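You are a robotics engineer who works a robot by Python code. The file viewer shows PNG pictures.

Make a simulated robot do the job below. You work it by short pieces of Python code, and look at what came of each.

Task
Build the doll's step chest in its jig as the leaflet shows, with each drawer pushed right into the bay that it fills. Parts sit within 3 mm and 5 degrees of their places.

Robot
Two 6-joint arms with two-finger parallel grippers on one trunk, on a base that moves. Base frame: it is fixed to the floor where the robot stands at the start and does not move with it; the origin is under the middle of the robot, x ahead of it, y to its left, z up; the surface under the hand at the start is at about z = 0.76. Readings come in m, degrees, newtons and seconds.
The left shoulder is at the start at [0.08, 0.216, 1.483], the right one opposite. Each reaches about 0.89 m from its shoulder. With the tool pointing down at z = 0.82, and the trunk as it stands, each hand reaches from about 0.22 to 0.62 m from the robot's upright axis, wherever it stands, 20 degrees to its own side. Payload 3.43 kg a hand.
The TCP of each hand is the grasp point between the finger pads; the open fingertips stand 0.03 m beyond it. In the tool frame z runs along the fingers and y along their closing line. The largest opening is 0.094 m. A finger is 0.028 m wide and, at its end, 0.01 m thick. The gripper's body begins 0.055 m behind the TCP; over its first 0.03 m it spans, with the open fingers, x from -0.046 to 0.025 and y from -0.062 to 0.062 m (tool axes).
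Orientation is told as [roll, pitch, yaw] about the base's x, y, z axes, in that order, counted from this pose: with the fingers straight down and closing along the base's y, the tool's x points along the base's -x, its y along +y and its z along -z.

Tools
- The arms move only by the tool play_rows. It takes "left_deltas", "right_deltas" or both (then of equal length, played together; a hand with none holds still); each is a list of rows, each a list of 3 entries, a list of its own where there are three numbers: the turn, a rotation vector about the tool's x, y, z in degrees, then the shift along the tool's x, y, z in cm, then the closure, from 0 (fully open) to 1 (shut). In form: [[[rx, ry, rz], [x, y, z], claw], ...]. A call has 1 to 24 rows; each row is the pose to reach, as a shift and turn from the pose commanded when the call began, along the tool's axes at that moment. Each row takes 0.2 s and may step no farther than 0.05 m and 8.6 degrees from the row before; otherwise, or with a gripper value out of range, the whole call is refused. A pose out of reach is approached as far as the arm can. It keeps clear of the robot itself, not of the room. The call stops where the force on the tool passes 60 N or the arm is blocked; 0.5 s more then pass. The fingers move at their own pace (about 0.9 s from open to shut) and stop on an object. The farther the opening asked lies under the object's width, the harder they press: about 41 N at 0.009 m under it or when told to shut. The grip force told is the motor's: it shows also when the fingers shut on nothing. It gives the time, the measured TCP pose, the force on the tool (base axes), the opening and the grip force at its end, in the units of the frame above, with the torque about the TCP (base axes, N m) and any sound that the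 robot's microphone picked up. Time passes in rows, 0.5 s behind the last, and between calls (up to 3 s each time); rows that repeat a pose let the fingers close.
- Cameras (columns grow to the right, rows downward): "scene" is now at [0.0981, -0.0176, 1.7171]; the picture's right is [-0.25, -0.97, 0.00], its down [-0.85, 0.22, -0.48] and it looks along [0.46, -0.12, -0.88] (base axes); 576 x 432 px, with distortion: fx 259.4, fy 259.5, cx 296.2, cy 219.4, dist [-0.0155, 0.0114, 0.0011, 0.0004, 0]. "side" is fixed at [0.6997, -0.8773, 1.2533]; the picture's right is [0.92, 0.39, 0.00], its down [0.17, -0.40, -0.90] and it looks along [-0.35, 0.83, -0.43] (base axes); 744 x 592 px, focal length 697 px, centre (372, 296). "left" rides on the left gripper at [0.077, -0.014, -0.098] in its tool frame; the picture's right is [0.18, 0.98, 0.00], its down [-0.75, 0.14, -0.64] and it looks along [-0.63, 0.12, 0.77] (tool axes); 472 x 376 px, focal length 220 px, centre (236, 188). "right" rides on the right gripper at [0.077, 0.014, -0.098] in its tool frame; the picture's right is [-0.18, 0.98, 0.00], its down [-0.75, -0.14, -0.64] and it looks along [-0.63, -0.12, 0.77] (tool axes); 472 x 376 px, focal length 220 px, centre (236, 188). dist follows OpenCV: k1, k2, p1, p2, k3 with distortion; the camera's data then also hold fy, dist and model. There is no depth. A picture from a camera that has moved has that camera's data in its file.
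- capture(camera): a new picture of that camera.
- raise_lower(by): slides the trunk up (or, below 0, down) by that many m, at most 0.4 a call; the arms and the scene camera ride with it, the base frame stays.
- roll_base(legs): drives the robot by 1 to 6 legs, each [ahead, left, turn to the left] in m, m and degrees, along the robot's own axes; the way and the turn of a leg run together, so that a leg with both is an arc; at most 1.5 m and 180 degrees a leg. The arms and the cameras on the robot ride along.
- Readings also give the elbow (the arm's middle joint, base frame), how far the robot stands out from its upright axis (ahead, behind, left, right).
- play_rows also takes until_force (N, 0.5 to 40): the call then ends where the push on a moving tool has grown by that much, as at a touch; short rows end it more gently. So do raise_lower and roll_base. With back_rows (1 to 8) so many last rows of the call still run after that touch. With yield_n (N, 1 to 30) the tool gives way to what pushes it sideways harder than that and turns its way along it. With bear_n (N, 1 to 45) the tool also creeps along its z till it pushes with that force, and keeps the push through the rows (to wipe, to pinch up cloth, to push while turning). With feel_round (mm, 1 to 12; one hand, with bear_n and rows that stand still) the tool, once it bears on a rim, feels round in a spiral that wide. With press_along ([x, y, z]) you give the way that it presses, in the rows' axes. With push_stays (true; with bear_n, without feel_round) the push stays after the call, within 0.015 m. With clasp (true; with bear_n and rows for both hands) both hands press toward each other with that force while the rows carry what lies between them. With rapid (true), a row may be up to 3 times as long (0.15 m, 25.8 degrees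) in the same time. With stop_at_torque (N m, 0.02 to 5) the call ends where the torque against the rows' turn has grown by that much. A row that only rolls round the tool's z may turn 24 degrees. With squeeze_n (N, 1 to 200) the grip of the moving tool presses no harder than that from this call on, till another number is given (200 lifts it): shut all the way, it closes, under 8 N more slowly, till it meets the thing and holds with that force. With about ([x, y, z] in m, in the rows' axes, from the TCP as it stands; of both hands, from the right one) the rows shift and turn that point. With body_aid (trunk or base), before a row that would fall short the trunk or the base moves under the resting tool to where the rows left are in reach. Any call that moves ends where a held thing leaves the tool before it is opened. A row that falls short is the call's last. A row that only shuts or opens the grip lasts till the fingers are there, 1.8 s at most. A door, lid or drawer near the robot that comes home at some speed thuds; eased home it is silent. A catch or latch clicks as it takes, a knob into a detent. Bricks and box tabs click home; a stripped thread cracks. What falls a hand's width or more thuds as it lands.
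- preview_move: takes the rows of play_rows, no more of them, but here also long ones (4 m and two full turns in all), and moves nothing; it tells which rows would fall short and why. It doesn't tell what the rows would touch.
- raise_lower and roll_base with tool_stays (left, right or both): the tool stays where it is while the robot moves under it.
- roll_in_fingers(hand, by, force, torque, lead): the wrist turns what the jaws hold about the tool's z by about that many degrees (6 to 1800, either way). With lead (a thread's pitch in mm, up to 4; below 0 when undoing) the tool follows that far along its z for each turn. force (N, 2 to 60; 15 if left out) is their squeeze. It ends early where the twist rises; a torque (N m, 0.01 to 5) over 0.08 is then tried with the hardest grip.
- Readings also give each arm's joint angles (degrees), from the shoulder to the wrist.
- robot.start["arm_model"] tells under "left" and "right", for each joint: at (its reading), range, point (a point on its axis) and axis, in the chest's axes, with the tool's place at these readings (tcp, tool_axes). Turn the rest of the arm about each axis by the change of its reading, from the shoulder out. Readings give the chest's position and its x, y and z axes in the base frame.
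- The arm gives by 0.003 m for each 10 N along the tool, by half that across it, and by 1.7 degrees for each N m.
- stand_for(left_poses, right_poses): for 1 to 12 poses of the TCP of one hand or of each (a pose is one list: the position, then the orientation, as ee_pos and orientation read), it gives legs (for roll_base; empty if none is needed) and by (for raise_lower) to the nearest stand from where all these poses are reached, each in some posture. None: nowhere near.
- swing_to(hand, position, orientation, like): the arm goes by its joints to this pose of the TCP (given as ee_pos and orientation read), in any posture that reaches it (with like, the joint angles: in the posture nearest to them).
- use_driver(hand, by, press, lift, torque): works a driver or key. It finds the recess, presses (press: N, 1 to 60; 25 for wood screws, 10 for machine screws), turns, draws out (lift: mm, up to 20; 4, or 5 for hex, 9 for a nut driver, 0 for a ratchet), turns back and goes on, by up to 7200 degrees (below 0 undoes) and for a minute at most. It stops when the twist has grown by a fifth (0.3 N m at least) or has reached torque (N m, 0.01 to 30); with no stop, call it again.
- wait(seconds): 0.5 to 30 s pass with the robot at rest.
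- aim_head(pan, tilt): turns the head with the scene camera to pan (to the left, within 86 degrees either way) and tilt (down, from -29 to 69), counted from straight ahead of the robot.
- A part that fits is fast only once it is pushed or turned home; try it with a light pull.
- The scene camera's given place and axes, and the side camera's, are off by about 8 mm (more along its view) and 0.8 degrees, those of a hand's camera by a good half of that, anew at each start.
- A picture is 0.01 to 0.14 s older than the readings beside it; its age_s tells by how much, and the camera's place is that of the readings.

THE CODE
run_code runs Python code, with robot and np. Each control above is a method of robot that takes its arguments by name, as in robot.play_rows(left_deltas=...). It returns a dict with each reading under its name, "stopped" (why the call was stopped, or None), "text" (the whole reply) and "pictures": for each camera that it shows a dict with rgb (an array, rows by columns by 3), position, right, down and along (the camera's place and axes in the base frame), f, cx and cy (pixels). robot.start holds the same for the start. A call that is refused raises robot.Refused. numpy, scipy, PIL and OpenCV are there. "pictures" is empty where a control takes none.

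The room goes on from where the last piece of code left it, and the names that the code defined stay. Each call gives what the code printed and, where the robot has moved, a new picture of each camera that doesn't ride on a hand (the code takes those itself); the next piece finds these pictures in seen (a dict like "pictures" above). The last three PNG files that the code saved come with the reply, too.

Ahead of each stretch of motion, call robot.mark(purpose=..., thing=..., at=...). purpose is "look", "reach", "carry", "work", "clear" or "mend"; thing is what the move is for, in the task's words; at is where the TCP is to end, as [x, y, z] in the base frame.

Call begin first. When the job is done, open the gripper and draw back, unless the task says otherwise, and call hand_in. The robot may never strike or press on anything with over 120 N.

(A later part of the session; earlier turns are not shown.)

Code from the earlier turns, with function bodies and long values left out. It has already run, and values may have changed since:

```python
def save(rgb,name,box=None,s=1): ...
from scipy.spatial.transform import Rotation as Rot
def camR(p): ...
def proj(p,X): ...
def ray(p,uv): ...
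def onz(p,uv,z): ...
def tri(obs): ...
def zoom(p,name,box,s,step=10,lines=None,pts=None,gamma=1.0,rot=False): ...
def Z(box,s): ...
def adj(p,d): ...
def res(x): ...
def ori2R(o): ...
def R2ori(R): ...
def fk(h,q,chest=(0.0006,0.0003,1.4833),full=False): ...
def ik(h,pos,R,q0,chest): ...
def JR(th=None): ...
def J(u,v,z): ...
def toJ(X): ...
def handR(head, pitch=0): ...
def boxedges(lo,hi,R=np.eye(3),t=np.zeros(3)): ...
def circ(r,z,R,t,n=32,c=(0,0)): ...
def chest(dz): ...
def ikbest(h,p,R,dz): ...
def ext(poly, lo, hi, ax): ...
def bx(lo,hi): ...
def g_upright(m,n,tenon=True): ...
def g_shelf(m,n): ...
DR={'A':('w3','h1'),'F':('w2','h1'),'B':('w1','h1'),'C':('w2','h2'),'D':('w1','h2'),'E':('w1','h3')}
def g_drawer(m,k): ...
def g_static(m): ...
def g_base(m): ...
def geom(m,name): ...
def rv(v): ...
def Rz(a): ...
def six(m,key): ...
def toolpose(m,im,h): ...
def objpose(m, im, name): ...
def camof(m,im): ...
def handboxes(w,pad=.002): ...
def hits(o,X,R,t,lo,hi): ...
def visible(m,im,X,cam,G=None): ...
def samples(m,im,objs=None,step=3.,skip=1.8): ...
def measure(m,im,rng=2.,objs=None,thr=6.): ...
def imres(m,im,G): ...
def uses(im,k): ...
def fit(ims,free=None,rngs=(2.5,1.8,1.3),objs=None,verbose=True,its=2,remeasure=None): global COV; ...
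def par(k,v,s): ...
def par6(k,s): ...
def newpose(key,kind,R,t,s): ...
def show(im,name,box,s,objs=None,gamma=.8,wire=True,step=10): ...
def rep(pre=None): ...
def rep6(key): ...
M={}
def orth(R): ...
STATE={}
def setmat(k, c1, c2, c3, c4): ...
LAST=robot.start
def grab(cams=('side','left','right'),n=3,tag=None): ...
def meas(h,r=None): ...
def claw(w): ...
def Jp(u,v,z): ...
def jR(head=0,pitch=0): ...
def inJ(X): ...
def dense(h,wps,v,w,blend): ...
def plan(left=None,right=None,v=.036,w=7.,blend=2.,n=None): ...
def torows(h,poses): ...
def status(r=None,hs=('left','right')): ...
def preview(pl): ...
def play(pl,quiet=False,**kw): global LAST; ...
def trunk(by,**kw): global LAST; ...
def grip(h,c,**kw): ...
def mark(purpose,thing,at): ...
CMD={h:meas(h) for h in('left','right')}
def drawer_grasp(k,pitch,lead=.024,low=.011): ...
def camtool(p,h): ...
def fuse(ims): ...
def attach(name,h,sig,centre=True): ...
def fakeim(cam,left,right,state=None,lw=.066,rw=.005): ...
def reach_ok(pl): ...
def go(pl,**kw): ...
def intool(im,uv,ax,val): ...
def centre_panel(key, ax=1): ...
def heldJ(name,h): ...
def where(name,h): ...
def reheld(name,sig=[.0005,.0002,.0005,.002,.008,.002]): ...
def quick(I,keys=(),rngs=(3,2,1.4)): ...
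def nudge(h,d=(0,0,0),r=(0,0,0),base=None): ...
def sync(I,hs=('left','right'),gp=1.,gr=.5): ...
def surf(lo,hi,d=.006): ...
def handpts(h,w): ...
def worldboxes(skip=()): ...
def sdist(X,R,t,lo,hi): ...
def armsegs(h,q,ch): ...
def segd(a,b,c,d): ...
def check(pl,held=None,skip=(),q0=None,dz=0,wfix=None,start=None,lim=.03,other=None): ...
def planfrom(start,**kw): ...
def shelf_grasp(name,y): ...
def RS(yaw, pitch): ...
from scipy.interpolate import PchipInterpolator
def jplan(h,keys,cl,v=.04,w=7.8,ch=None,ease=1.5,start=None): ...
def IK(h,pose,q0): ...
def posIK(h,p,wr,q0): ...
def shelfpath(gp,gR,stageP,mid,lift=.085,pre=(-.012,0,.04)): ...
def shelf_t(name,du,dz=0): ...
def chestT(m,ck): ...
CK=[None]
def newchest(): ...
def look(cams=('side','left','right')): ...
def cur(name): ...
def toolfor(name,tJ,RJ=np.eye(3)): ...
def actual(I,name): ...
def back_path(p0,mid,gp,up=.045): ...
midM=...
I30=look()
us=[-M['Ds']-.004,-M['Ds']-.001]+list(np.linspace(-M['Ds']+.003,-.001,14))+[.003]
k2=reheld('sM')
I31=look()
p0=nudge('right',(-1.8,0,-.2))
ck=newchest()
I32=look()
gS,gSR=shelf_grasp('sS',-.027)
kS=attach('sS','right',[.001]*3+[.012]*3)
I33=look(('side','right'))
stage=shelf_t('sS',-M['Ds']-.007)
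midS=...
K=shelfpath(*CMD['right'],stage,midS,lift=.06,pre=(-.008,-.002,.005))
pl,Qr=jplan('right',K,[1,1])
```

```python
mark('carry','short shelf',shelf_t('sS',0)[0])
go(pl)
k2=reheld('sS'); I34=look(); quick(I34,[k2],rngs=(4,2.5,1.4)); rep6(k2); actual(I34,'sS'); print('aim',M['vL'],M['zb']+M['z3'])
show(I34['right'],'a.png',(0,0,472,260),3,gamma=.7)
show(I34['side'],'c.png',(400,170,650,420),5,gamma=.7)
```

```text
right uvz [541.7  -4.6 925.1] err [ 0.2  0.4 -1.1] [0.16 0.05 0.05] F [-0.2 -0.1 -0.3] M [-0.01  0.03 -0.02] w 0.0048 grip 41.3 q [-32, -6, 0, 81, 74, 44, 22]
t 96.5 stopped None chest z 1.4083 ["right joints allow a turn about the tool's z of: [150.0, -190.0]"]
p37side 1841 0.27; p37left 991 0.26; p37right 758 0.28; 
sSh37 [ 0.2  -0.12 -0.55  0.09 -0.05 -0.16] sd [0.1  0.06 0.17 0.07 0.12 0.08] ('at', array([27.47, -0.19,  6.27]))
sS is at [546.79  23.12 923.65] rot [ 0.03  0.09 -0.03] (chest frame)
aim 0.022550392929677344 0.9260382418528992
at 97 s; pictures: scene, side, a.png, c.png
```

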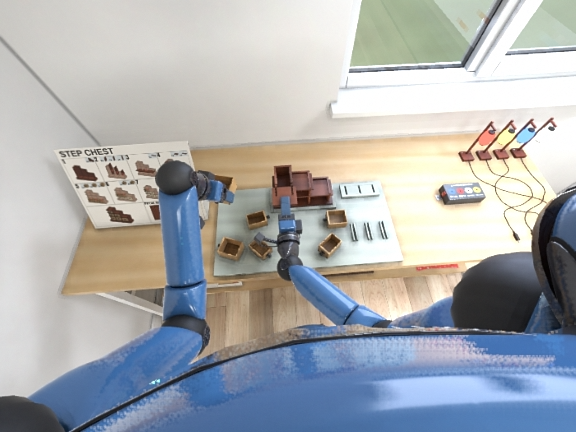

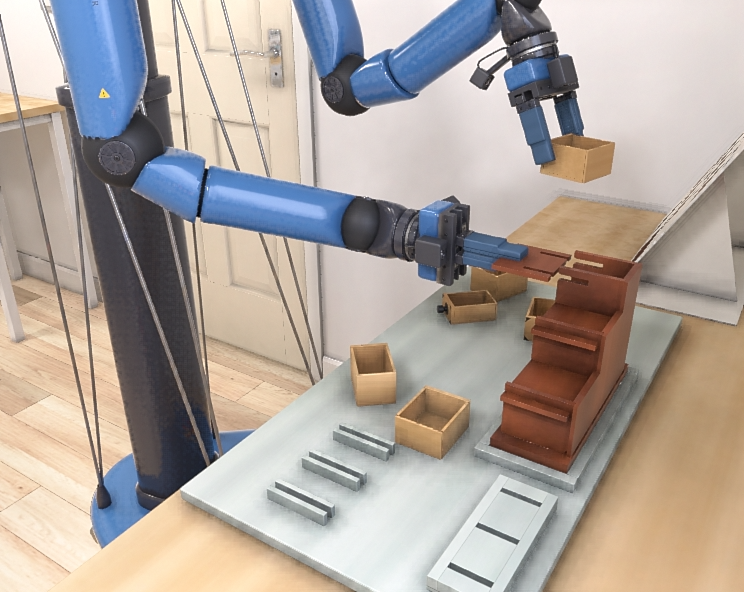

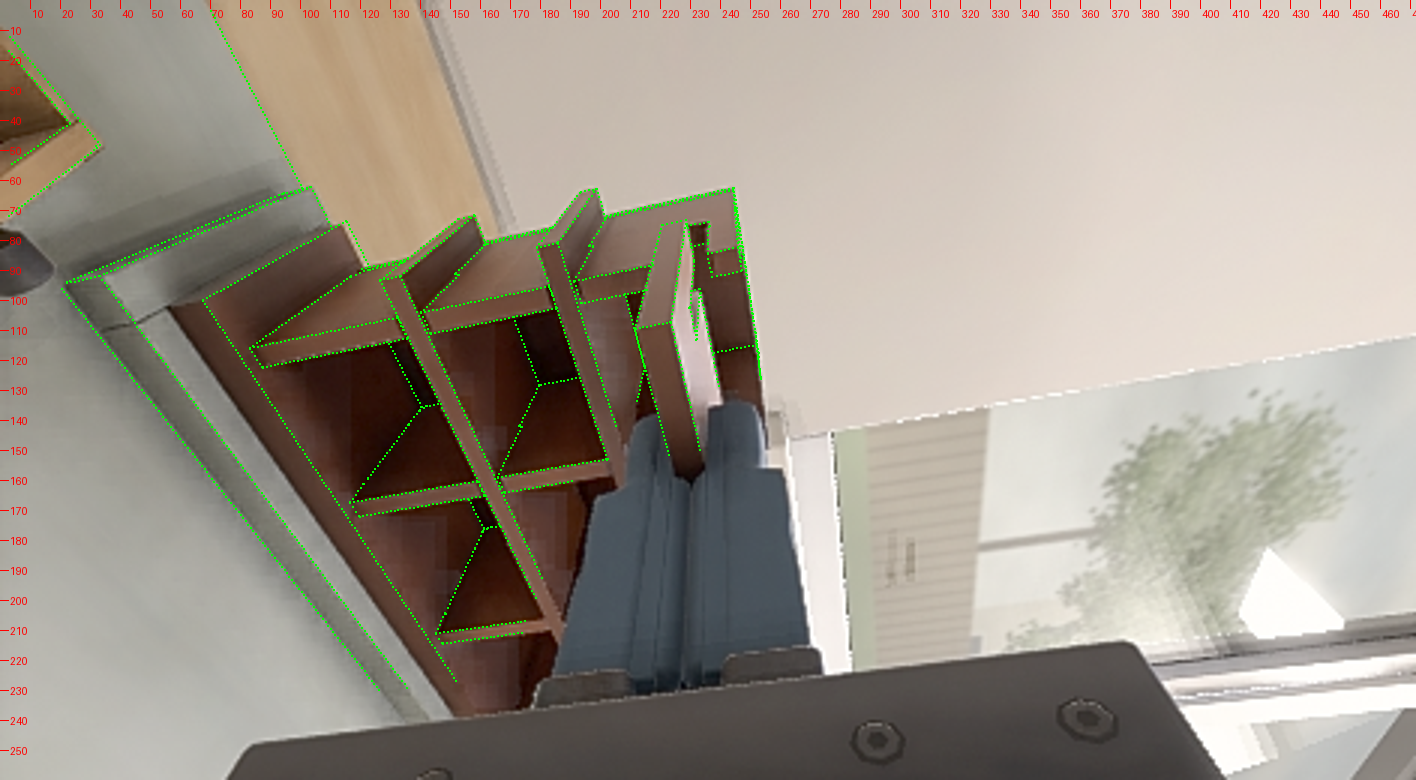

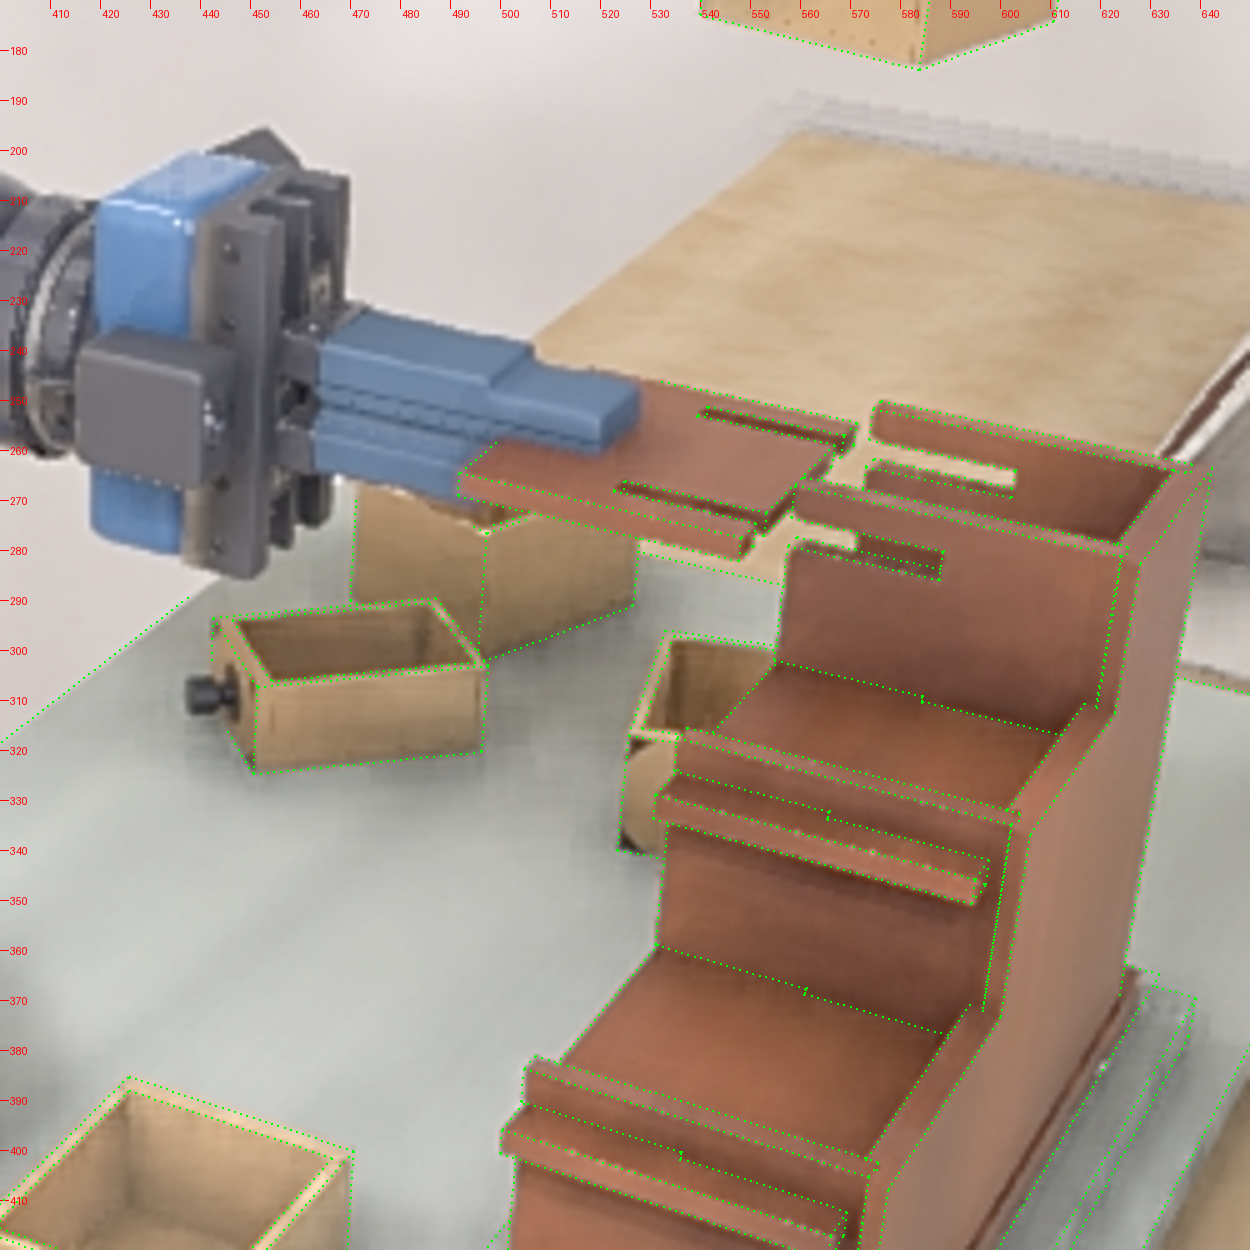

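```python
sync(I34,('right',),1,.7)
mark('work','short shelf',shelf_t('sS',0)[0])
r=play({'right':[(*shelf_t('sS',-M['Ds']+u,.0001),1.) for u in(-.005,-.002,.001,.005,.008)]},until_force=4)
ck=newchest(); I35=look(); quick(I35,[ck]); rep6(ck); R,t=actual(I35,'sS')
```

```text
right sync [-0.48  0.36 -2.36] [0.19 0.   0.02]
right uvz [556.6  -6.  927.9] err [-0.5 -0.8  1.6] [-0.1   0.04 -0.01] F [0.4 0.5 0.6] M [ 0.01 -0.04  0.01] w 0.0048 grip 41.0 q [-30, -5, 0, 80, 73, 41, 22]
t 97.9 stopped None chest z 1.4083 ["right joints allow a turn about the tool's z of: [150.0, -190.0]"]
p38side 1800 0.26; p38left 945 0.25; p38right 729 0.29; 
ch38 [ 0.34 -0.16 -0.01  0.    0.01 -0.07] sd [0.05 0.08 0.04 0.01 0.01 0.03] 
sS is at [562.2   22.07 925.89] rot [-0.02  0.04  0.11] (chest frame)
at 98 s; pictures: scene, side
```

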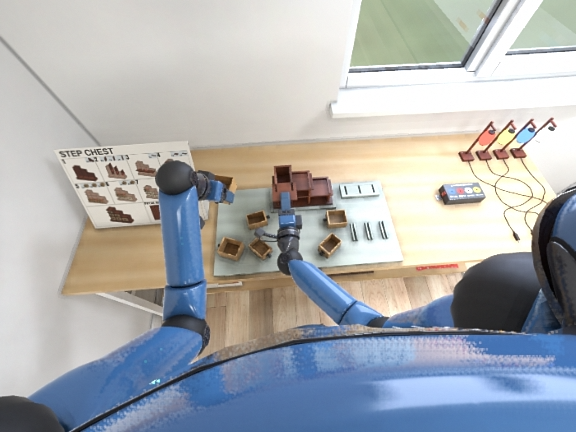

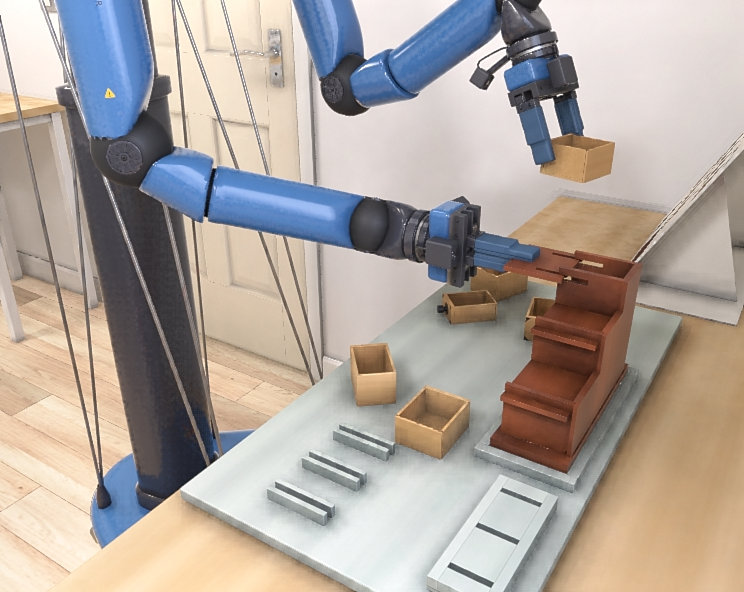

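```python
base=nudge('right',(0,.3,.2))
r=play({'right':[(*nudge('right',(u,0,0),base=base),1.) for u in(4,9,14,19,24,28,32)]},until_force=4)
ck=newchest(); I36=look(); quick(I36,[ck]); rep6(ck); R,t=actual(I36,'sS')
if not r['stopped'] and abs(six(M,ck)[0]-.0004)<.0004 and t[0]>.593:
    d=(.624-t[0])*1000
    r=play({'right':[(*nudge('right',(u,0,0)),1.) for u in np.r_[np.linspace(4,d-1,6),d+1.8]]},until_force=5)
    ck=newchest(); k2=reheld('sS'); I37=look(); quick(I37,[ck,k2]); rep6(ck); R,t=actual(I37,'sS')
    show(I37['side'],'a.png',(470,220,650,490),4.5,gamma=.7)
```

```text
right uvz [589.9  -4.8 927.9] err [0.9 0.1 1.4] [-0.2   0.24 -0.01] F [ 0.2 -0.9 -1.3] M [0.   0.03 0.02] w 0.0048 grip 40.9 q [-26, 0, 0, 76, 71, 38, 24]
t 99.8 stopped None chest z 1.4082 ["right joints allow a turn about the tool's z of: [140.0, -190.0]"]
p39side 1717 0.27; p39left 803 0.23; p39right 680 0.31; 
ch39 [ 0.37 -0.19  0.02  0.    0.02 -0.1 ] sd [0.05 0.08 0.04 0.01 0.01 0.03] 
sS is at [594.91  22.74 926.29] rot [-0.07  0.15  0.11] (chest frame)
right uvz [619.6  -5.4 928.1] err [-0.4 -0.5  1.6] [-0.1   0.04 -0.01] F [-1.7  0.4 -0.6] M [-0.01  0.04  0.03] w 0.0048 grip 40.4 q [-23, 4, 0, 71, 68, 36, 27]
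t 101.6 stopped None chest z 1.4083 ["right joints allow a turn about the tool's z of: [140.0, -200.0]"]
p40side 1686 0.32; p40left 640 0.25; p40right 681 0.33; 
ch40 [ 1.06 -0.13  0.12 -0.    0.03 -0.19] sd [0.05 0.08 0.04 0.01 0.01 0.04] 
sS is at [624.33  22.72 926.42] rot [ 0.03 -0.03  0.14] (chest frame)
at 102 s; pictures: scene, side, a.png
```

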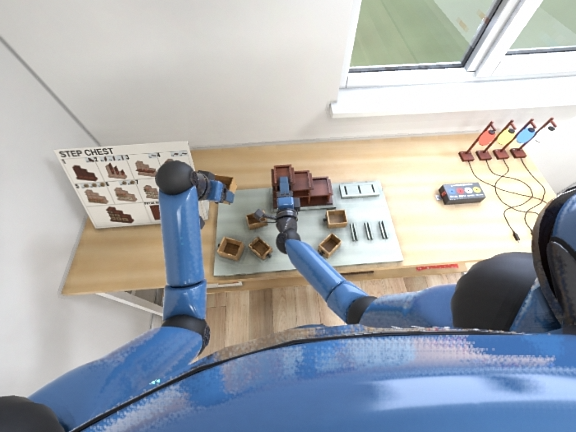

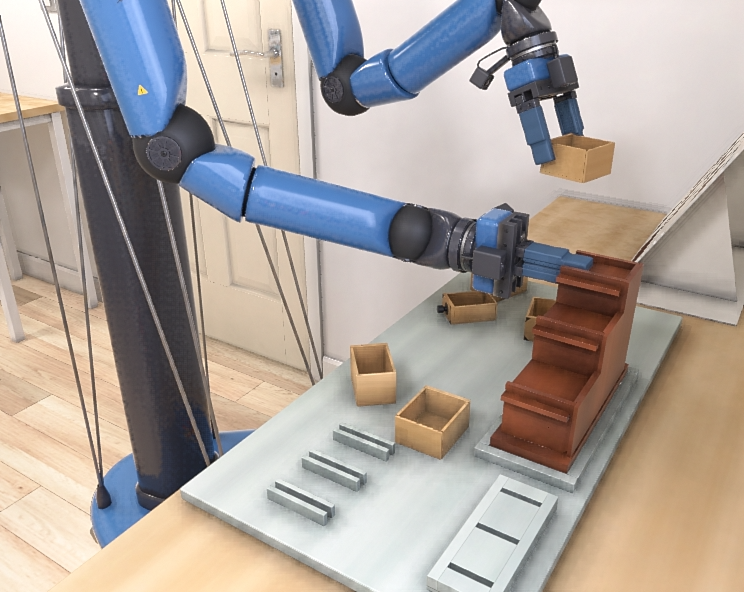

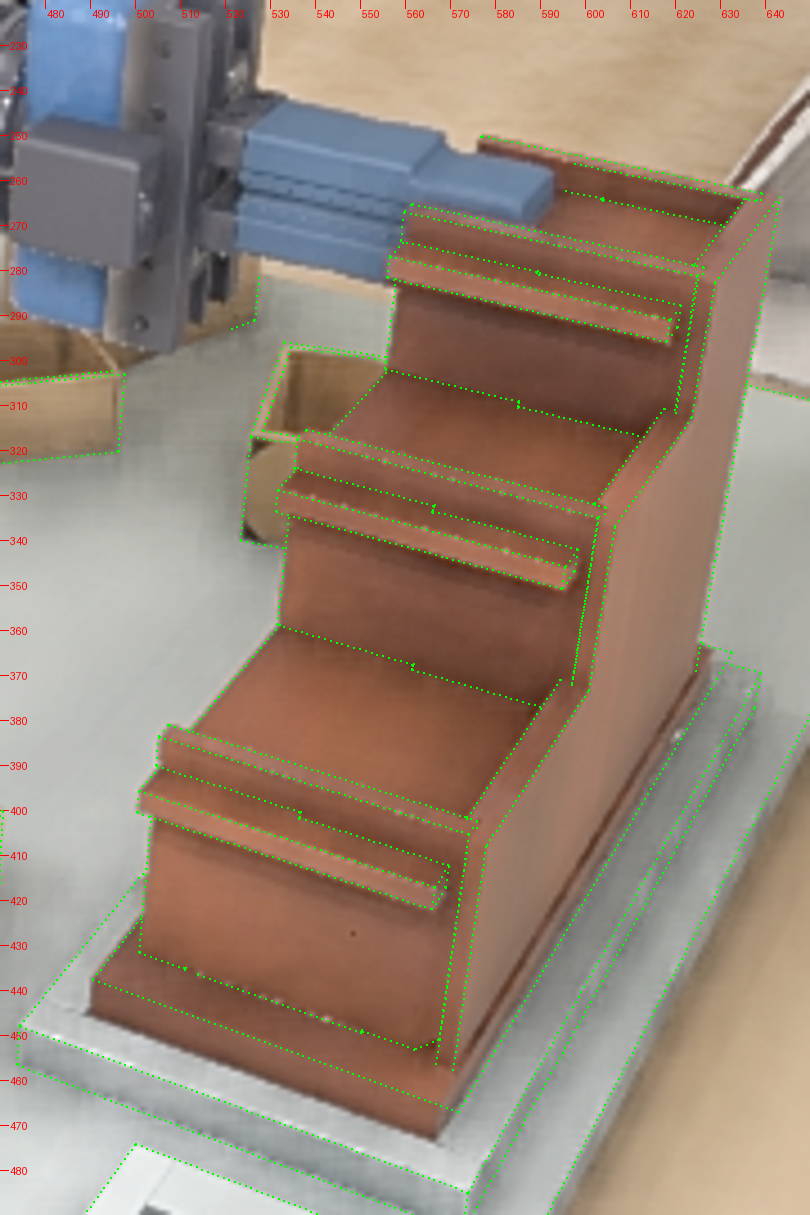

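```python
BAY={'B':('vL','v1',0),'F':('v1','v2',0),'A':('v2','v3',0),'D':('vL','v1',1),'C':('v1','v2',1),'E':('vL','v1',2)}
def bay(k):
    a,b,row=BAY[k]; v=(M[a]+M[b])/2+.0001
    fl=M['zb'] if row==0 else M['zb']+M['z%d'%row]-.0005+M['t']/2
    ce=M['zb']+M['z%d'%(row+1)]-.0005-M['t']/2
    return v,fl,ce
for k in BAY: v,fl,ce=bay(k); a,b,_=BAY[k]; print(k,np.round(np.array([v,fl,ce])*1000,1),'play w',round((M[a]-M[b]-M['t']-M[DR[k][0]])*1000,1),'h',round((ce-fl-M[DR[k][1]])*1000,1))
PIT={'B':25,'C':25,'D':0,'E':25,'F':25}; LOW={'B':.011,'F':.011,'C':.008,'D':.008,'E':.007}; HAND={'B':'right','C':'right','D':'right','E':'left','F':'left'}
for k in PIT:
    gp,gR=drawer_grasp(k,PIT[k],low=LOW[k]); R,t=cur(k); Rh,th_=gR.T@R,gR.T@(t-gp); v,fl,ce=bay(k)
    def tf(u): Rt=Rz(M['th'])@Rh.T; return Jp(u,v,fl+.001)-Rt@th_,Rt
    for dz in(-.075,-.15):
        print(k,dz,'pick',ikbest(HAND[k],gp,gR,dz)[::2],'up',ikbest(HAND[k],gp+[0,0,.06],gR,dz)[::2],'in',ikbest(HAND[k],*tf(.55),dz)[::2],ikbest(HAND[k],*tf(.6),dz)[::2])
```

```text
B [ -4.3 796.8 842.5] play w 1.5 h 1.5
F [-63.3 796.8 842.5] play w 1.5 h 1.5
A [-132.3  796.8  842.5] play w 1.7 h 1.5
D [ -4.3 848.4 886.5] play w 1.5 h 2.0
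C [-63.3 848.4 886.5] play w 1.5 h 2.0
E [ -4.3 892.4 922.6] play w 1.5 h 1.9
B -0.075 pick (array([-20., -10.,   0., 100., -25., -85.,  80.]), np.True_) up (array([-20., -11.,   0., 111., -25., -94.,  76.]), np.True_) in (array([-20.,   7.,   0.,  85., -13., -70.,  31.]), np.True_) (array([-16.,  14.,   0.,  76., -12., -67.,  28.]), np.True_)
B -0.15 pick (array([-20., -10.,   0., 113., -25., -97.,  74.]), np.True_) up (array([ -20.,   -8.,    0.,  122.,  -26., -107.,   70.]), np.True_) in (array([-20.,   7.,   0.,  98., -12., -84.,  28.]), np.True_) (array([-16.,  14.,   0.,  89., -11., -81.,  26.]), np.True_)
C -0.075 pick (array([ -7.,  17.,   0.,  66., -24., -91., 107.]), np.True_) up (array([  -7.,   16.,    0.,   79.,  -24., -101.,  103.]), np.True_) in (array([-12.,   3.,   0.,  99.,  -9., -78.,  21.]), np.True_) (array([ -9.,  10.,   0.,  90.,  -8., -76.,  19.]), np.True_)
C -0.15 pick (array([  -7.,   16.,    0.,   82.,  -25., -104.,  102.]), np.True_) up (array([  -7.,   17.,    0.,   91.,  -26., -113.,   97.]), np.True_) in (array([-12.,   5.,   0., 110.,  -9., -91.,  19.]), np.True_) (array([ -9.,  12.,   0., 101.,  -8., -89.,  17.]), np.True_)
D -0.075 pick (array([-21.,  36.,   0.,  39.,   0., -75., -72.]), np.True_) up (array([-21.,  32.,   0.,  57.,   0., -89., -72.]), np.True_) in (array([-14.,  21.,   0.,  77.,   0., -98.,  24.]), np.True_) (array([-12.,  30.,   0.,  63.,   0., -93.,  21.]), np.True_)
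D -0.15 pick (array([-21.,  31.,   0.,  60.,   0., -92., -72.]), np.True_) up (array([ -21.,   32.,    0.,   71.,    0., -103.,  -72.]), np.True_) in (array([ -14.,   23.,    0.,   88.,    0., -111.,   24.]), np.True_) (array([ -12.,   31.,    0.,   75.,    0., -106.,   21.]), np.True_)
E -0.075 pick (array([-43.,   7.,   0.,  81., -25., -82.,  79.]), np.True_) up (array([-43.,   6.,   0.,  92., -24., -92.,  75.]), np.True_) in (array([-39.,  20.,   0.,  83., -12., -81.,  28.]), np.True_) (array([-36.,  28.,   0.,  71., -11., -77.,  27.]), np.True_)
E -0.15 pick (array([-43.,   6.,   0.,  95., -24., -94.,  74.]), np.True_) up (array([ -43.,    8.,    0.,  104.,  -25., -104.,   69.]), np.True_) in (array([-39.,  23.,   0.,  93., -12., -93.,  26.]), np.True_) (array([-36.,  30.,   0.,  81., -11., -89.,  24.]), np.True_)
F -0.075 pick (array([   0.,   20.,    0.,   62.,   21.,  -96., -122.]), np.True_) up (array([   0.,   19.,    0.,   75.,   22., -107., -117.]), np.True_) in (array([-44.,  27.,   0.,  56., -16., -63.,  39.]), np.True_) (array([-41.,  39.,   0.,  36., -16., -54.,  39.]), np.True_)
F -0.15 pick (array([   0.,   19.,    0.,   78.,   22., -109., -116.]), np.True_) up (array([   0.,   20.,    0.,   88.,   24., -119., -112.]), np.False_) in (array([-44.,  26.,   0.,  72., -14., -77.,  35.]), np.True_) (array([-41.,  34.,   0.,  58., -14., -71.,  34.]), np.True_)
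at 102 s; pictures: none, as the robot has not moved
```

```python
gp,gR=drawer_grasp('B',25,low=LOW['B'])
p0=nudge('right',(-1.3,0,-.3))
qa=IK('right',p0,LAST['right_joint angles']); qb=IK('right',(p0[0]+Jp(-.025,0,0),p0[1]),qa); qc=IK('right',(p0[0]+Jp(-.055,0,.002),p0[1]),qa)
qe=IK('right',(gp+[0,0,.055],gR),[-20,-11,0,111,-25,-94,76])
K=[qa,qb,qc,posIK('right',Jp(.525,-.03,.925),(45,5,36),qc),posIK('right',Jp(.475,-.085,.915),(10,-48,56),qc),qe]
pl,Qr=jplan('right',K,[claw(.022),claw(.022),claw(.045),claw(.068)])
newpose('sS1','chest',np.eye(3),[.6240,.0225,.9255],[.0006,.0005,.0005,.004,.008,.004]); STATE['sS']='sS1'
check(pl,start={'right':(*p0,claw(.022))}); reach_ok(pl)
print(np.round([inJ(p[0])*1000 for p in pl['right']]).T)
```

```text
right 18 rows; joint margins [79 45 99 31 92 21 96] ikerr 0.0 max step [ 5  6  0  7  8 12  4] end [-20 -11   0 110 -25 -94  76]
    fingers-sS 8@0, fingers-uT 9@0, fingers-B 10@14, fingers-base 10@0, fingers-sM 12@0
    arm to arm 52@0
[[ 606.  571.  548.  540.  531.  523.  515.  507.  497.  486.  474.  461.  449.  438.  430.  425.  423.  423.]
 [  -5.   -3.  -20.  -27.  -30.  -29.  -31.  -41.  -56.  -72.  -86.  -99. -112. -124. -133. -135. -128. -122.]
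 [ 926.  927.  934.  933.  927.  926.  932.  938.  938.  929.  913.  896.  883.  875.  871.  870.  873.  874.]]
at 102 s; pictures: scene, side
```

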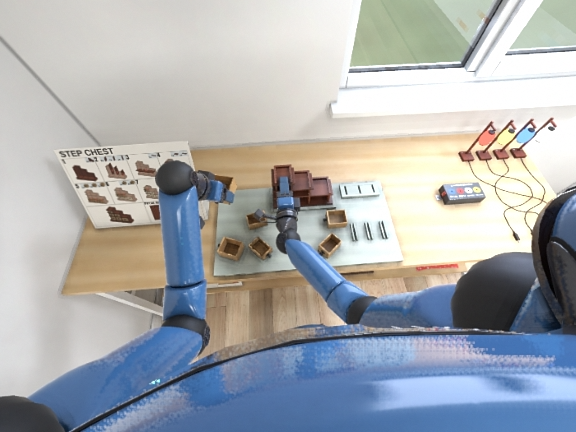

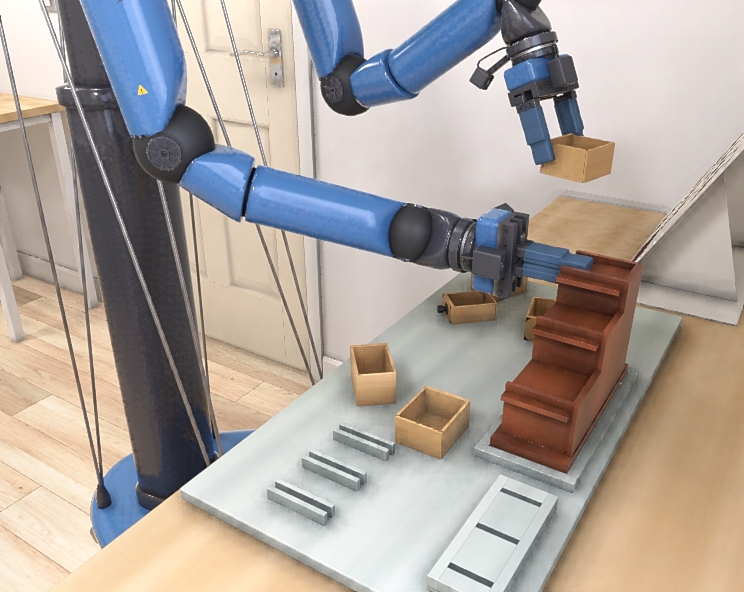

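```python
def jplan2(h,keys,cl,v=.04,w=7.8,ease=1.5):
    ch=np.array(LAST['chest position']); K=np.array(keys,float); Pk=[fk(h,q,ch) for q in K]
    d=[max(np.linalg.norm(b[0]-a[0])/v,np.degrees(Rot.from_matrix(a[1].T@b[1]).magnitude())/w,.3) for a,b in zip(Pk[:-1],Pk[1:])]
    s=np.r_[0,np.cumsum(d)]; f=PchipInterpolator(s,np.c_[K[:,4:],[inJ(p[0]) for p in Pk]]); q=K[0]; D=[]
    for x in f(np.linspace(0,s[-1],60)): q=posIK(h,Jp(*x[3:]),x[:3],q); D.append(q)
    ss=np.linspace(0,59,300); g=PchipInterpolator(np.arange(60),np.array(D)); Q=g(ss); Pq=[fk(h,q,ch) for q in Q]
    dt=[max(np.linalg.norm(b[0]-a[0])/v,np.degrees(Rot.from_matrix(a[1].T@b[1]).magnitude())/w,np.abs(qb-qa).max()/12) for a,b,qa,qb in zip(Pq[:-1],Pq[1:],Q[:-1],Q[1:])]
    T=np.r_[0,np.cumsum(dt)]; n=int(np.ceil(T[-1]+ease)); tt=np.linspace(0,n,n*20+1); sp=np.minimum(1,np.minimum(tt,n-tt)/ease); cum=np.r_[0,np.cumsum((sp[1:]+sp[:-1])/2)]; cum*=T[-1]/cum[-1]
    Qr=g(np.interp(cum[20::20],T,ss)); cs=np.interp(cum[20::20]/T[-1],np.linspace(0,1,len(cl)),cl)
    return {h:[(*fk(h,q,ch),float(c)) for q,c in zip(Qr,cs)]},Qr
pl,Qr=jplan2('right',K,[claw(.022),claw(.022),claw(.045),claw(.068)])
check(pl,start={'right':(*p0,claw(.022))}); reach_ok(pl)
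print(np.round([inJ(p[0])*1000 for p in pl['right']]).T)
mark('clear','short shelf',p0[0]+Jp(-.055,0,.002))
play({'right':[(*p0,1.),(*p0,claw(.022)),(*p0,claw(.022))]},quiet=True)
mark('reach','bottom left drawer',gp)
go(pl)
par('chx.0',.0004,0);par('chx.1',-.0002,0);par('chx.2',0,0);par('chx.3',0,0);par('chx.4',0,0);par('chx.5',-.001,0); CK[0]='chx'
ck=newchest(); I38=look(); quick(I38,[ck,'sS1','sM1','sL1','B0']); rep6(ck); rep6('B0')
for k in('sS','sM','sL'): actual(I38,k)
show(I38['side'],'a.png',(470,220,650,490),4.5,gamma=.7)
show(I38['right'],'b.png',(100,0,400,240),4,gamma=.8)
```

```text
right 17 rows; joint margins [79 45 99 28 92 21 96] ikerr 0.0 max step [ 5  5  0  6  9 12  4] end [-20 -11   0 110 -25 -94  76]
    fingers-sS 7@0, fingers-uT 9@0, fingers-base 10@0, fingers-sM 12@0, fingers-B 24@16
    arm to arm 52@0
[[ 605.  569.  546.  537.  529.  518.  507.  497.  487.  477.  467.  458.  449.  441.  433.  425.  423.]
 [  -5.   -5.  -10.  -17.  -26.  -36.  -48.  -61.  -73.  -83.  -91.  -99. -106. -112. -117. -121. -122.]
 [ 926.  928.  928.  927.  926.  924.  923.  921.  918.  916.  912.  907.  901.  893.  885.  877.  874.]]
right uvz [ 423.6 -122.5  877.8] err [ 0.8 -0.3  3.9] [-0.21 -0.06  0.03] F [0.1 0.1 0.7] M [ 0.01 -0.01  0.01] w 0.0675 grip 0.0 q [-20, -10, 0, 110, -25, -94, 76]
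t 107.4 stopped None chest z 1.4083 ["right joints allow a turn about the tool's z of: [90.0, -240.0]"]
p41side 1821 0.28; p41left 1170 0.23; p41right 584 0.22; 
ch41 [ 0.31 -0.25 -0.    0.    0.   -0.04] sd [0.05 0.09 0.04 0.01 0.01 0.03] 
B0 [-1.81  0.62  0.15  0.    0.    0.69] sd [0.14 0.17 0.08 0.01 0.01 0.14] ('at', array([ 423.75, -122.89,    0.15]))
sS is at [623.83  22.47 925.45] rot [-0.17 -0.32 -0.06] (chest frame)
sM is at [623.8   22.41 889.56] rot [-0.05 -0.12  0.09] (chest frame)
sL is at [623.85  22.47 845.61] rot [-0.   -0.24  0.05] (chest frame)
at 107 s; pictures: scene, side, a.png, b.png
```

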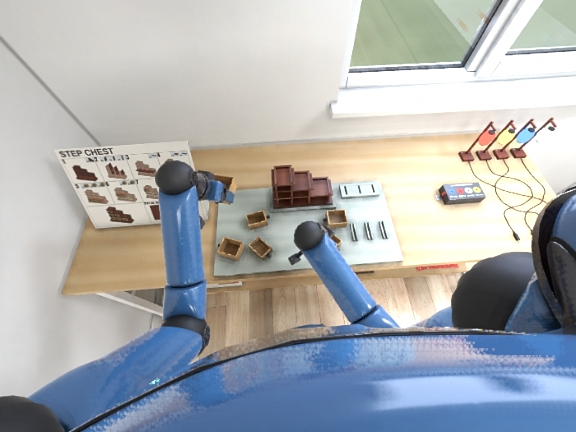

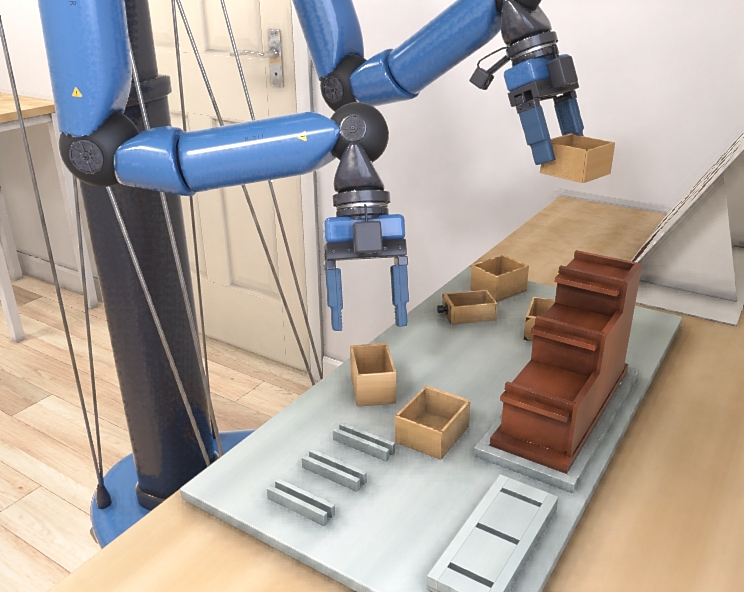

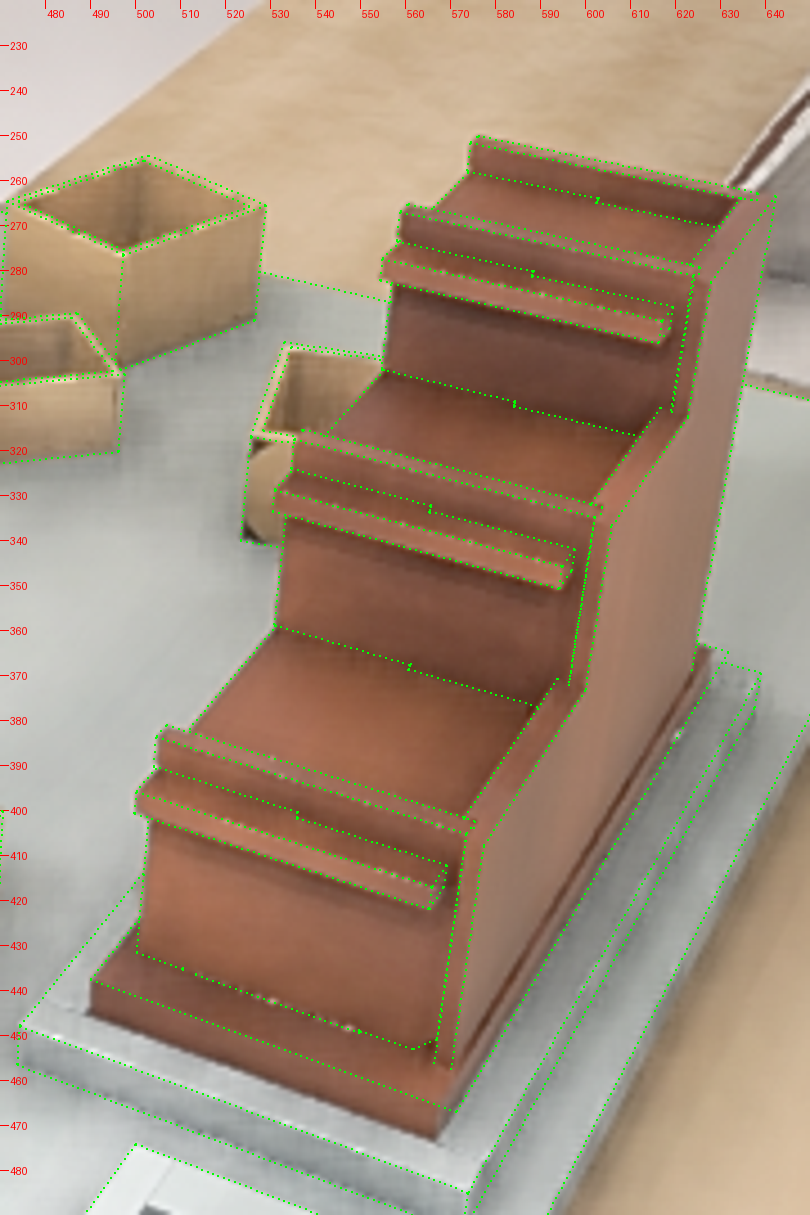

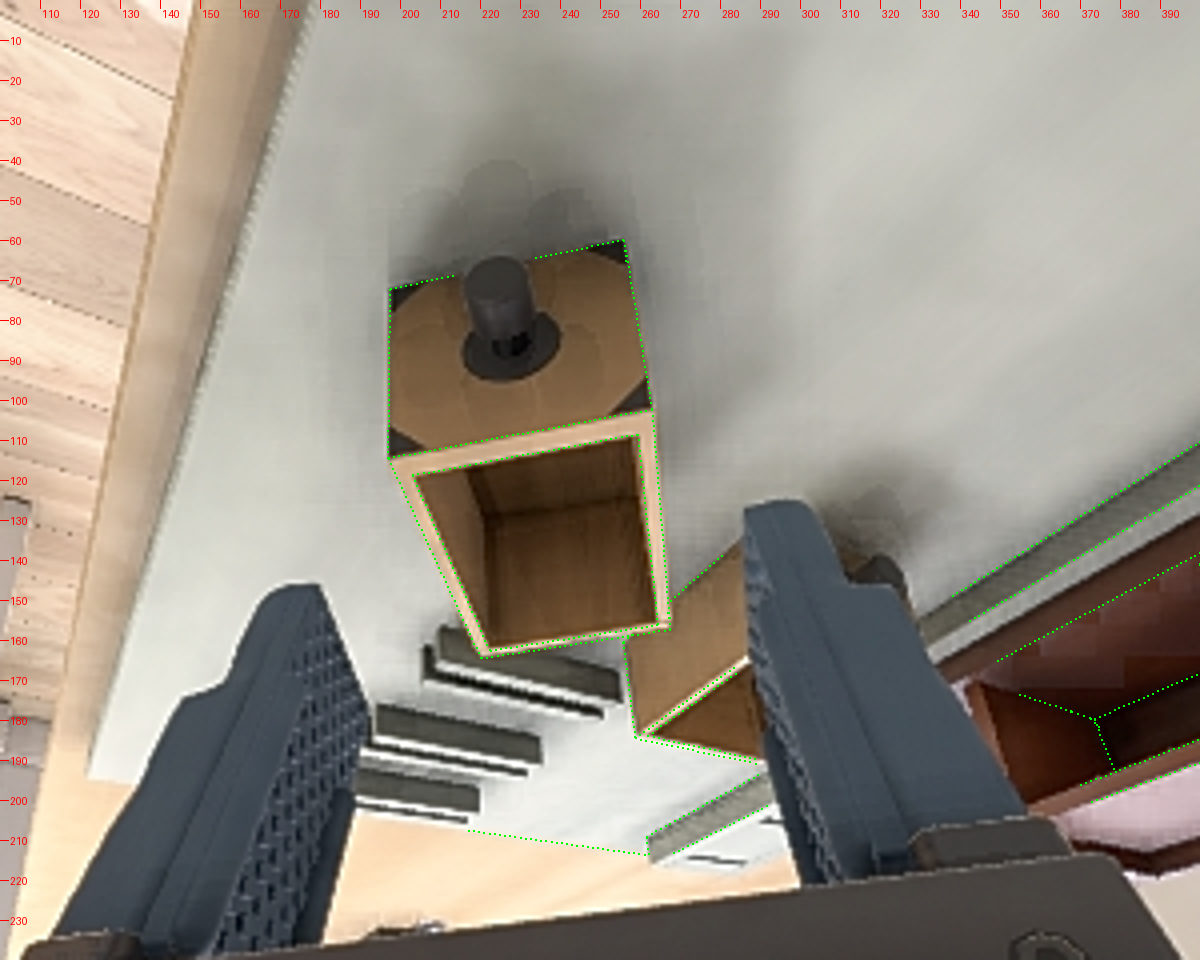

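```python
def drawer_t(k,u,dz=None,dv=0):
    v,fl,ce=bay(k); dz=(ce-fl-M[DR[k][1]])/2+.0001 if dz is None else dz
    return toolfor(k,[u,v+dv,fl+dz])
def take(k,h,I,lead=.024):
    sync(I,(h,),1,.5)
    gp,gR=drawer_grasp(k,PIT[k],lead=lead,low=LOW[k]); pl=plan(**{h:[(gp,gR,claw(M[DR[k][0]]+.014))]},v=.025)
    check(pl); go(pl,quiet=True); r=grip(h,1.0,squeeze_n=20)
    key=attach(k,h,[.001]*3+[.012]*3); centre_panel(key,1)
    I=look(('side',h)); quick(I,[key]); rep6(key); return I
UST=M['uf']-M['dL']-.011
LOW['B']=LOW['F']=.012
I39=take('B','right',I38)
stage=drawer_t('B',UST); g=CMD['right'][0]
pl=plan(right=[(g+[0,0,.04],None),(stage[0]+Jp(-.015,-.02,.02),stage[1]),stage]); check({'right':pl['right'][1:]},start={'right':pl['right'][0]}); preview(pl)
```

```text
right sync [-0.21  0.41  2.75] [-0.2  -0.   -0.01]
right 5 rows; joint margins [ 87  55  99  37 139  22  92] ikerr 0.0 max step [0 0 0 4 0 3 2] end [-20 -10   0 100 -25 -85  80]
    fingers-B 5@4, fingers-static 12@4, fingers-table 25@4
    arm to arm 171@0
right uvz [ 424.1 -123.4  819.5] err [ 1.2 -1.6 -0.3] [-0.12  0.14 -0.  ] F [-1.5 -0.6  0.7] M [-0.03 -0.01 -0.03] w 0.0463 grip 20.3 q [-20, -10, 0, 100, -25, -85, 80]
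t 110.2 stopped None chest z 1.4083 ["right joints allow a turn about the tool's z of: [90.0, -250.0]"]
p42side 1795 0.27; p42right 307 0.26; 
Bh42 [ 0.36 -0.   -0.99  0.    0.58  0.03] sd [0.16 0.09 0.18 0.1  0.17 0.09] ('at', array([18.18, -0.  , 40.46]))
right 11 rows; joint margins [ 87  56  99  41 140  26  95] ikerr 0.0 max step [1 2 0 4 2 2 7] end [-20   6   0  87 -13 -70  32]
    held-base 5@10, held-uT 11@10, held-sL 11@10, held-static 12@10, held-C 20@3, fingers-static 29@0, held-table 29@0
    arm to arm 93@10
rows 12 every row is in reach
at 110 s; pictures: scene, side
```

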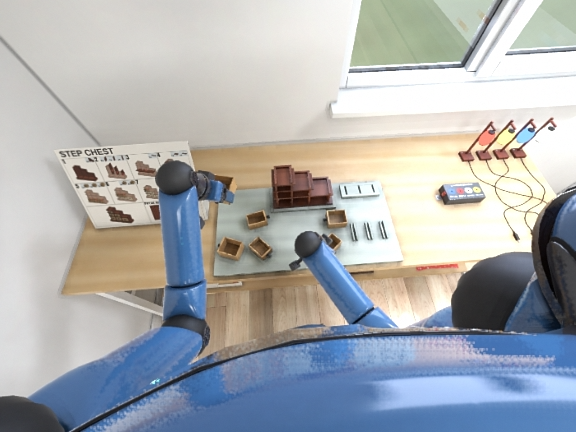

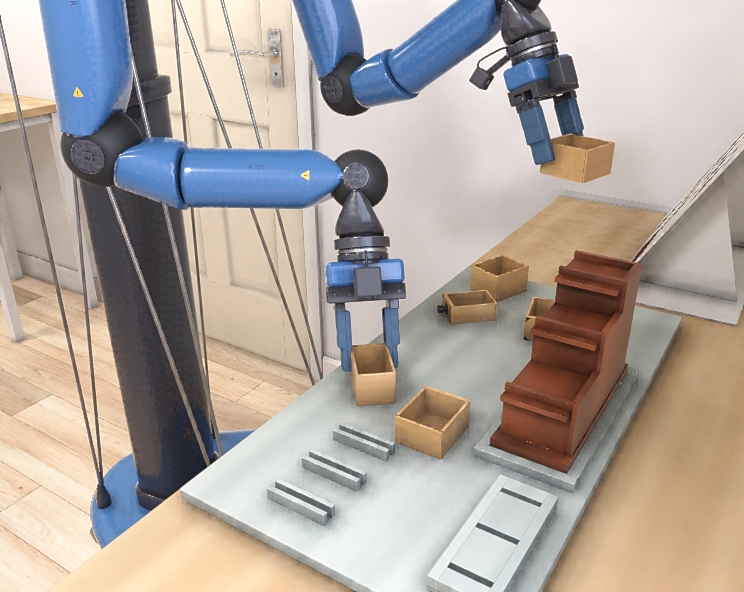

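```python
mark('carry','bottom left drawer',drawer_t('B',.5965)[0])
go(pl)
k2=reheld('B'); I40=look(); quick(I40,[k2]); rep6(k2); actual(I40,'B'); print('bay',bay('B'))
show(I40['right'],'a.png',(120,60,360,240),5.5,gamma=.7)
show(I40['side'],'b.png',(420,220,650,420),5.5,gamma=.7)
show(I40['left'],'c.png',(0,0,200,180),6,gamma=.7)
```

```text
right uvz [543.1  -5.8 841.6] err [ 0.1 -1.3 -0.4] [-0.26  0.37  0.09] F [-0.2  0.1  0. ] M [-0.01  0.01  0.  ] w 0.0466 grip 20.5 q [-20, 6, 0, 86, -13, -70, 32]
t 113.1 stopped None chest z 1.4083 ["right joints allow a turn about the tool's z of: [140.0, -200.0]"]
p43side 1605 0.27; p43left 951 0.22; p43right 750 0.36; 
Bh43 [ 0.22 -0.04 -0.07  0.    0.14  0.05] sd [0.11 0.1  0.14 0.1  0.13 0.09] ('at', array([18.4 , -0.04, 40.4 ]))
B is at [542.96  -5.48 796.61] rot [-0.09  0.49  0.01] (chest frame)
bay (np.float64(-0.004306643587677561), np.float64(0.7967501922150412), np.float64(0.8425030954633556))
at 113 s; pictures: scene, side, a.png, b.png, c.png
```

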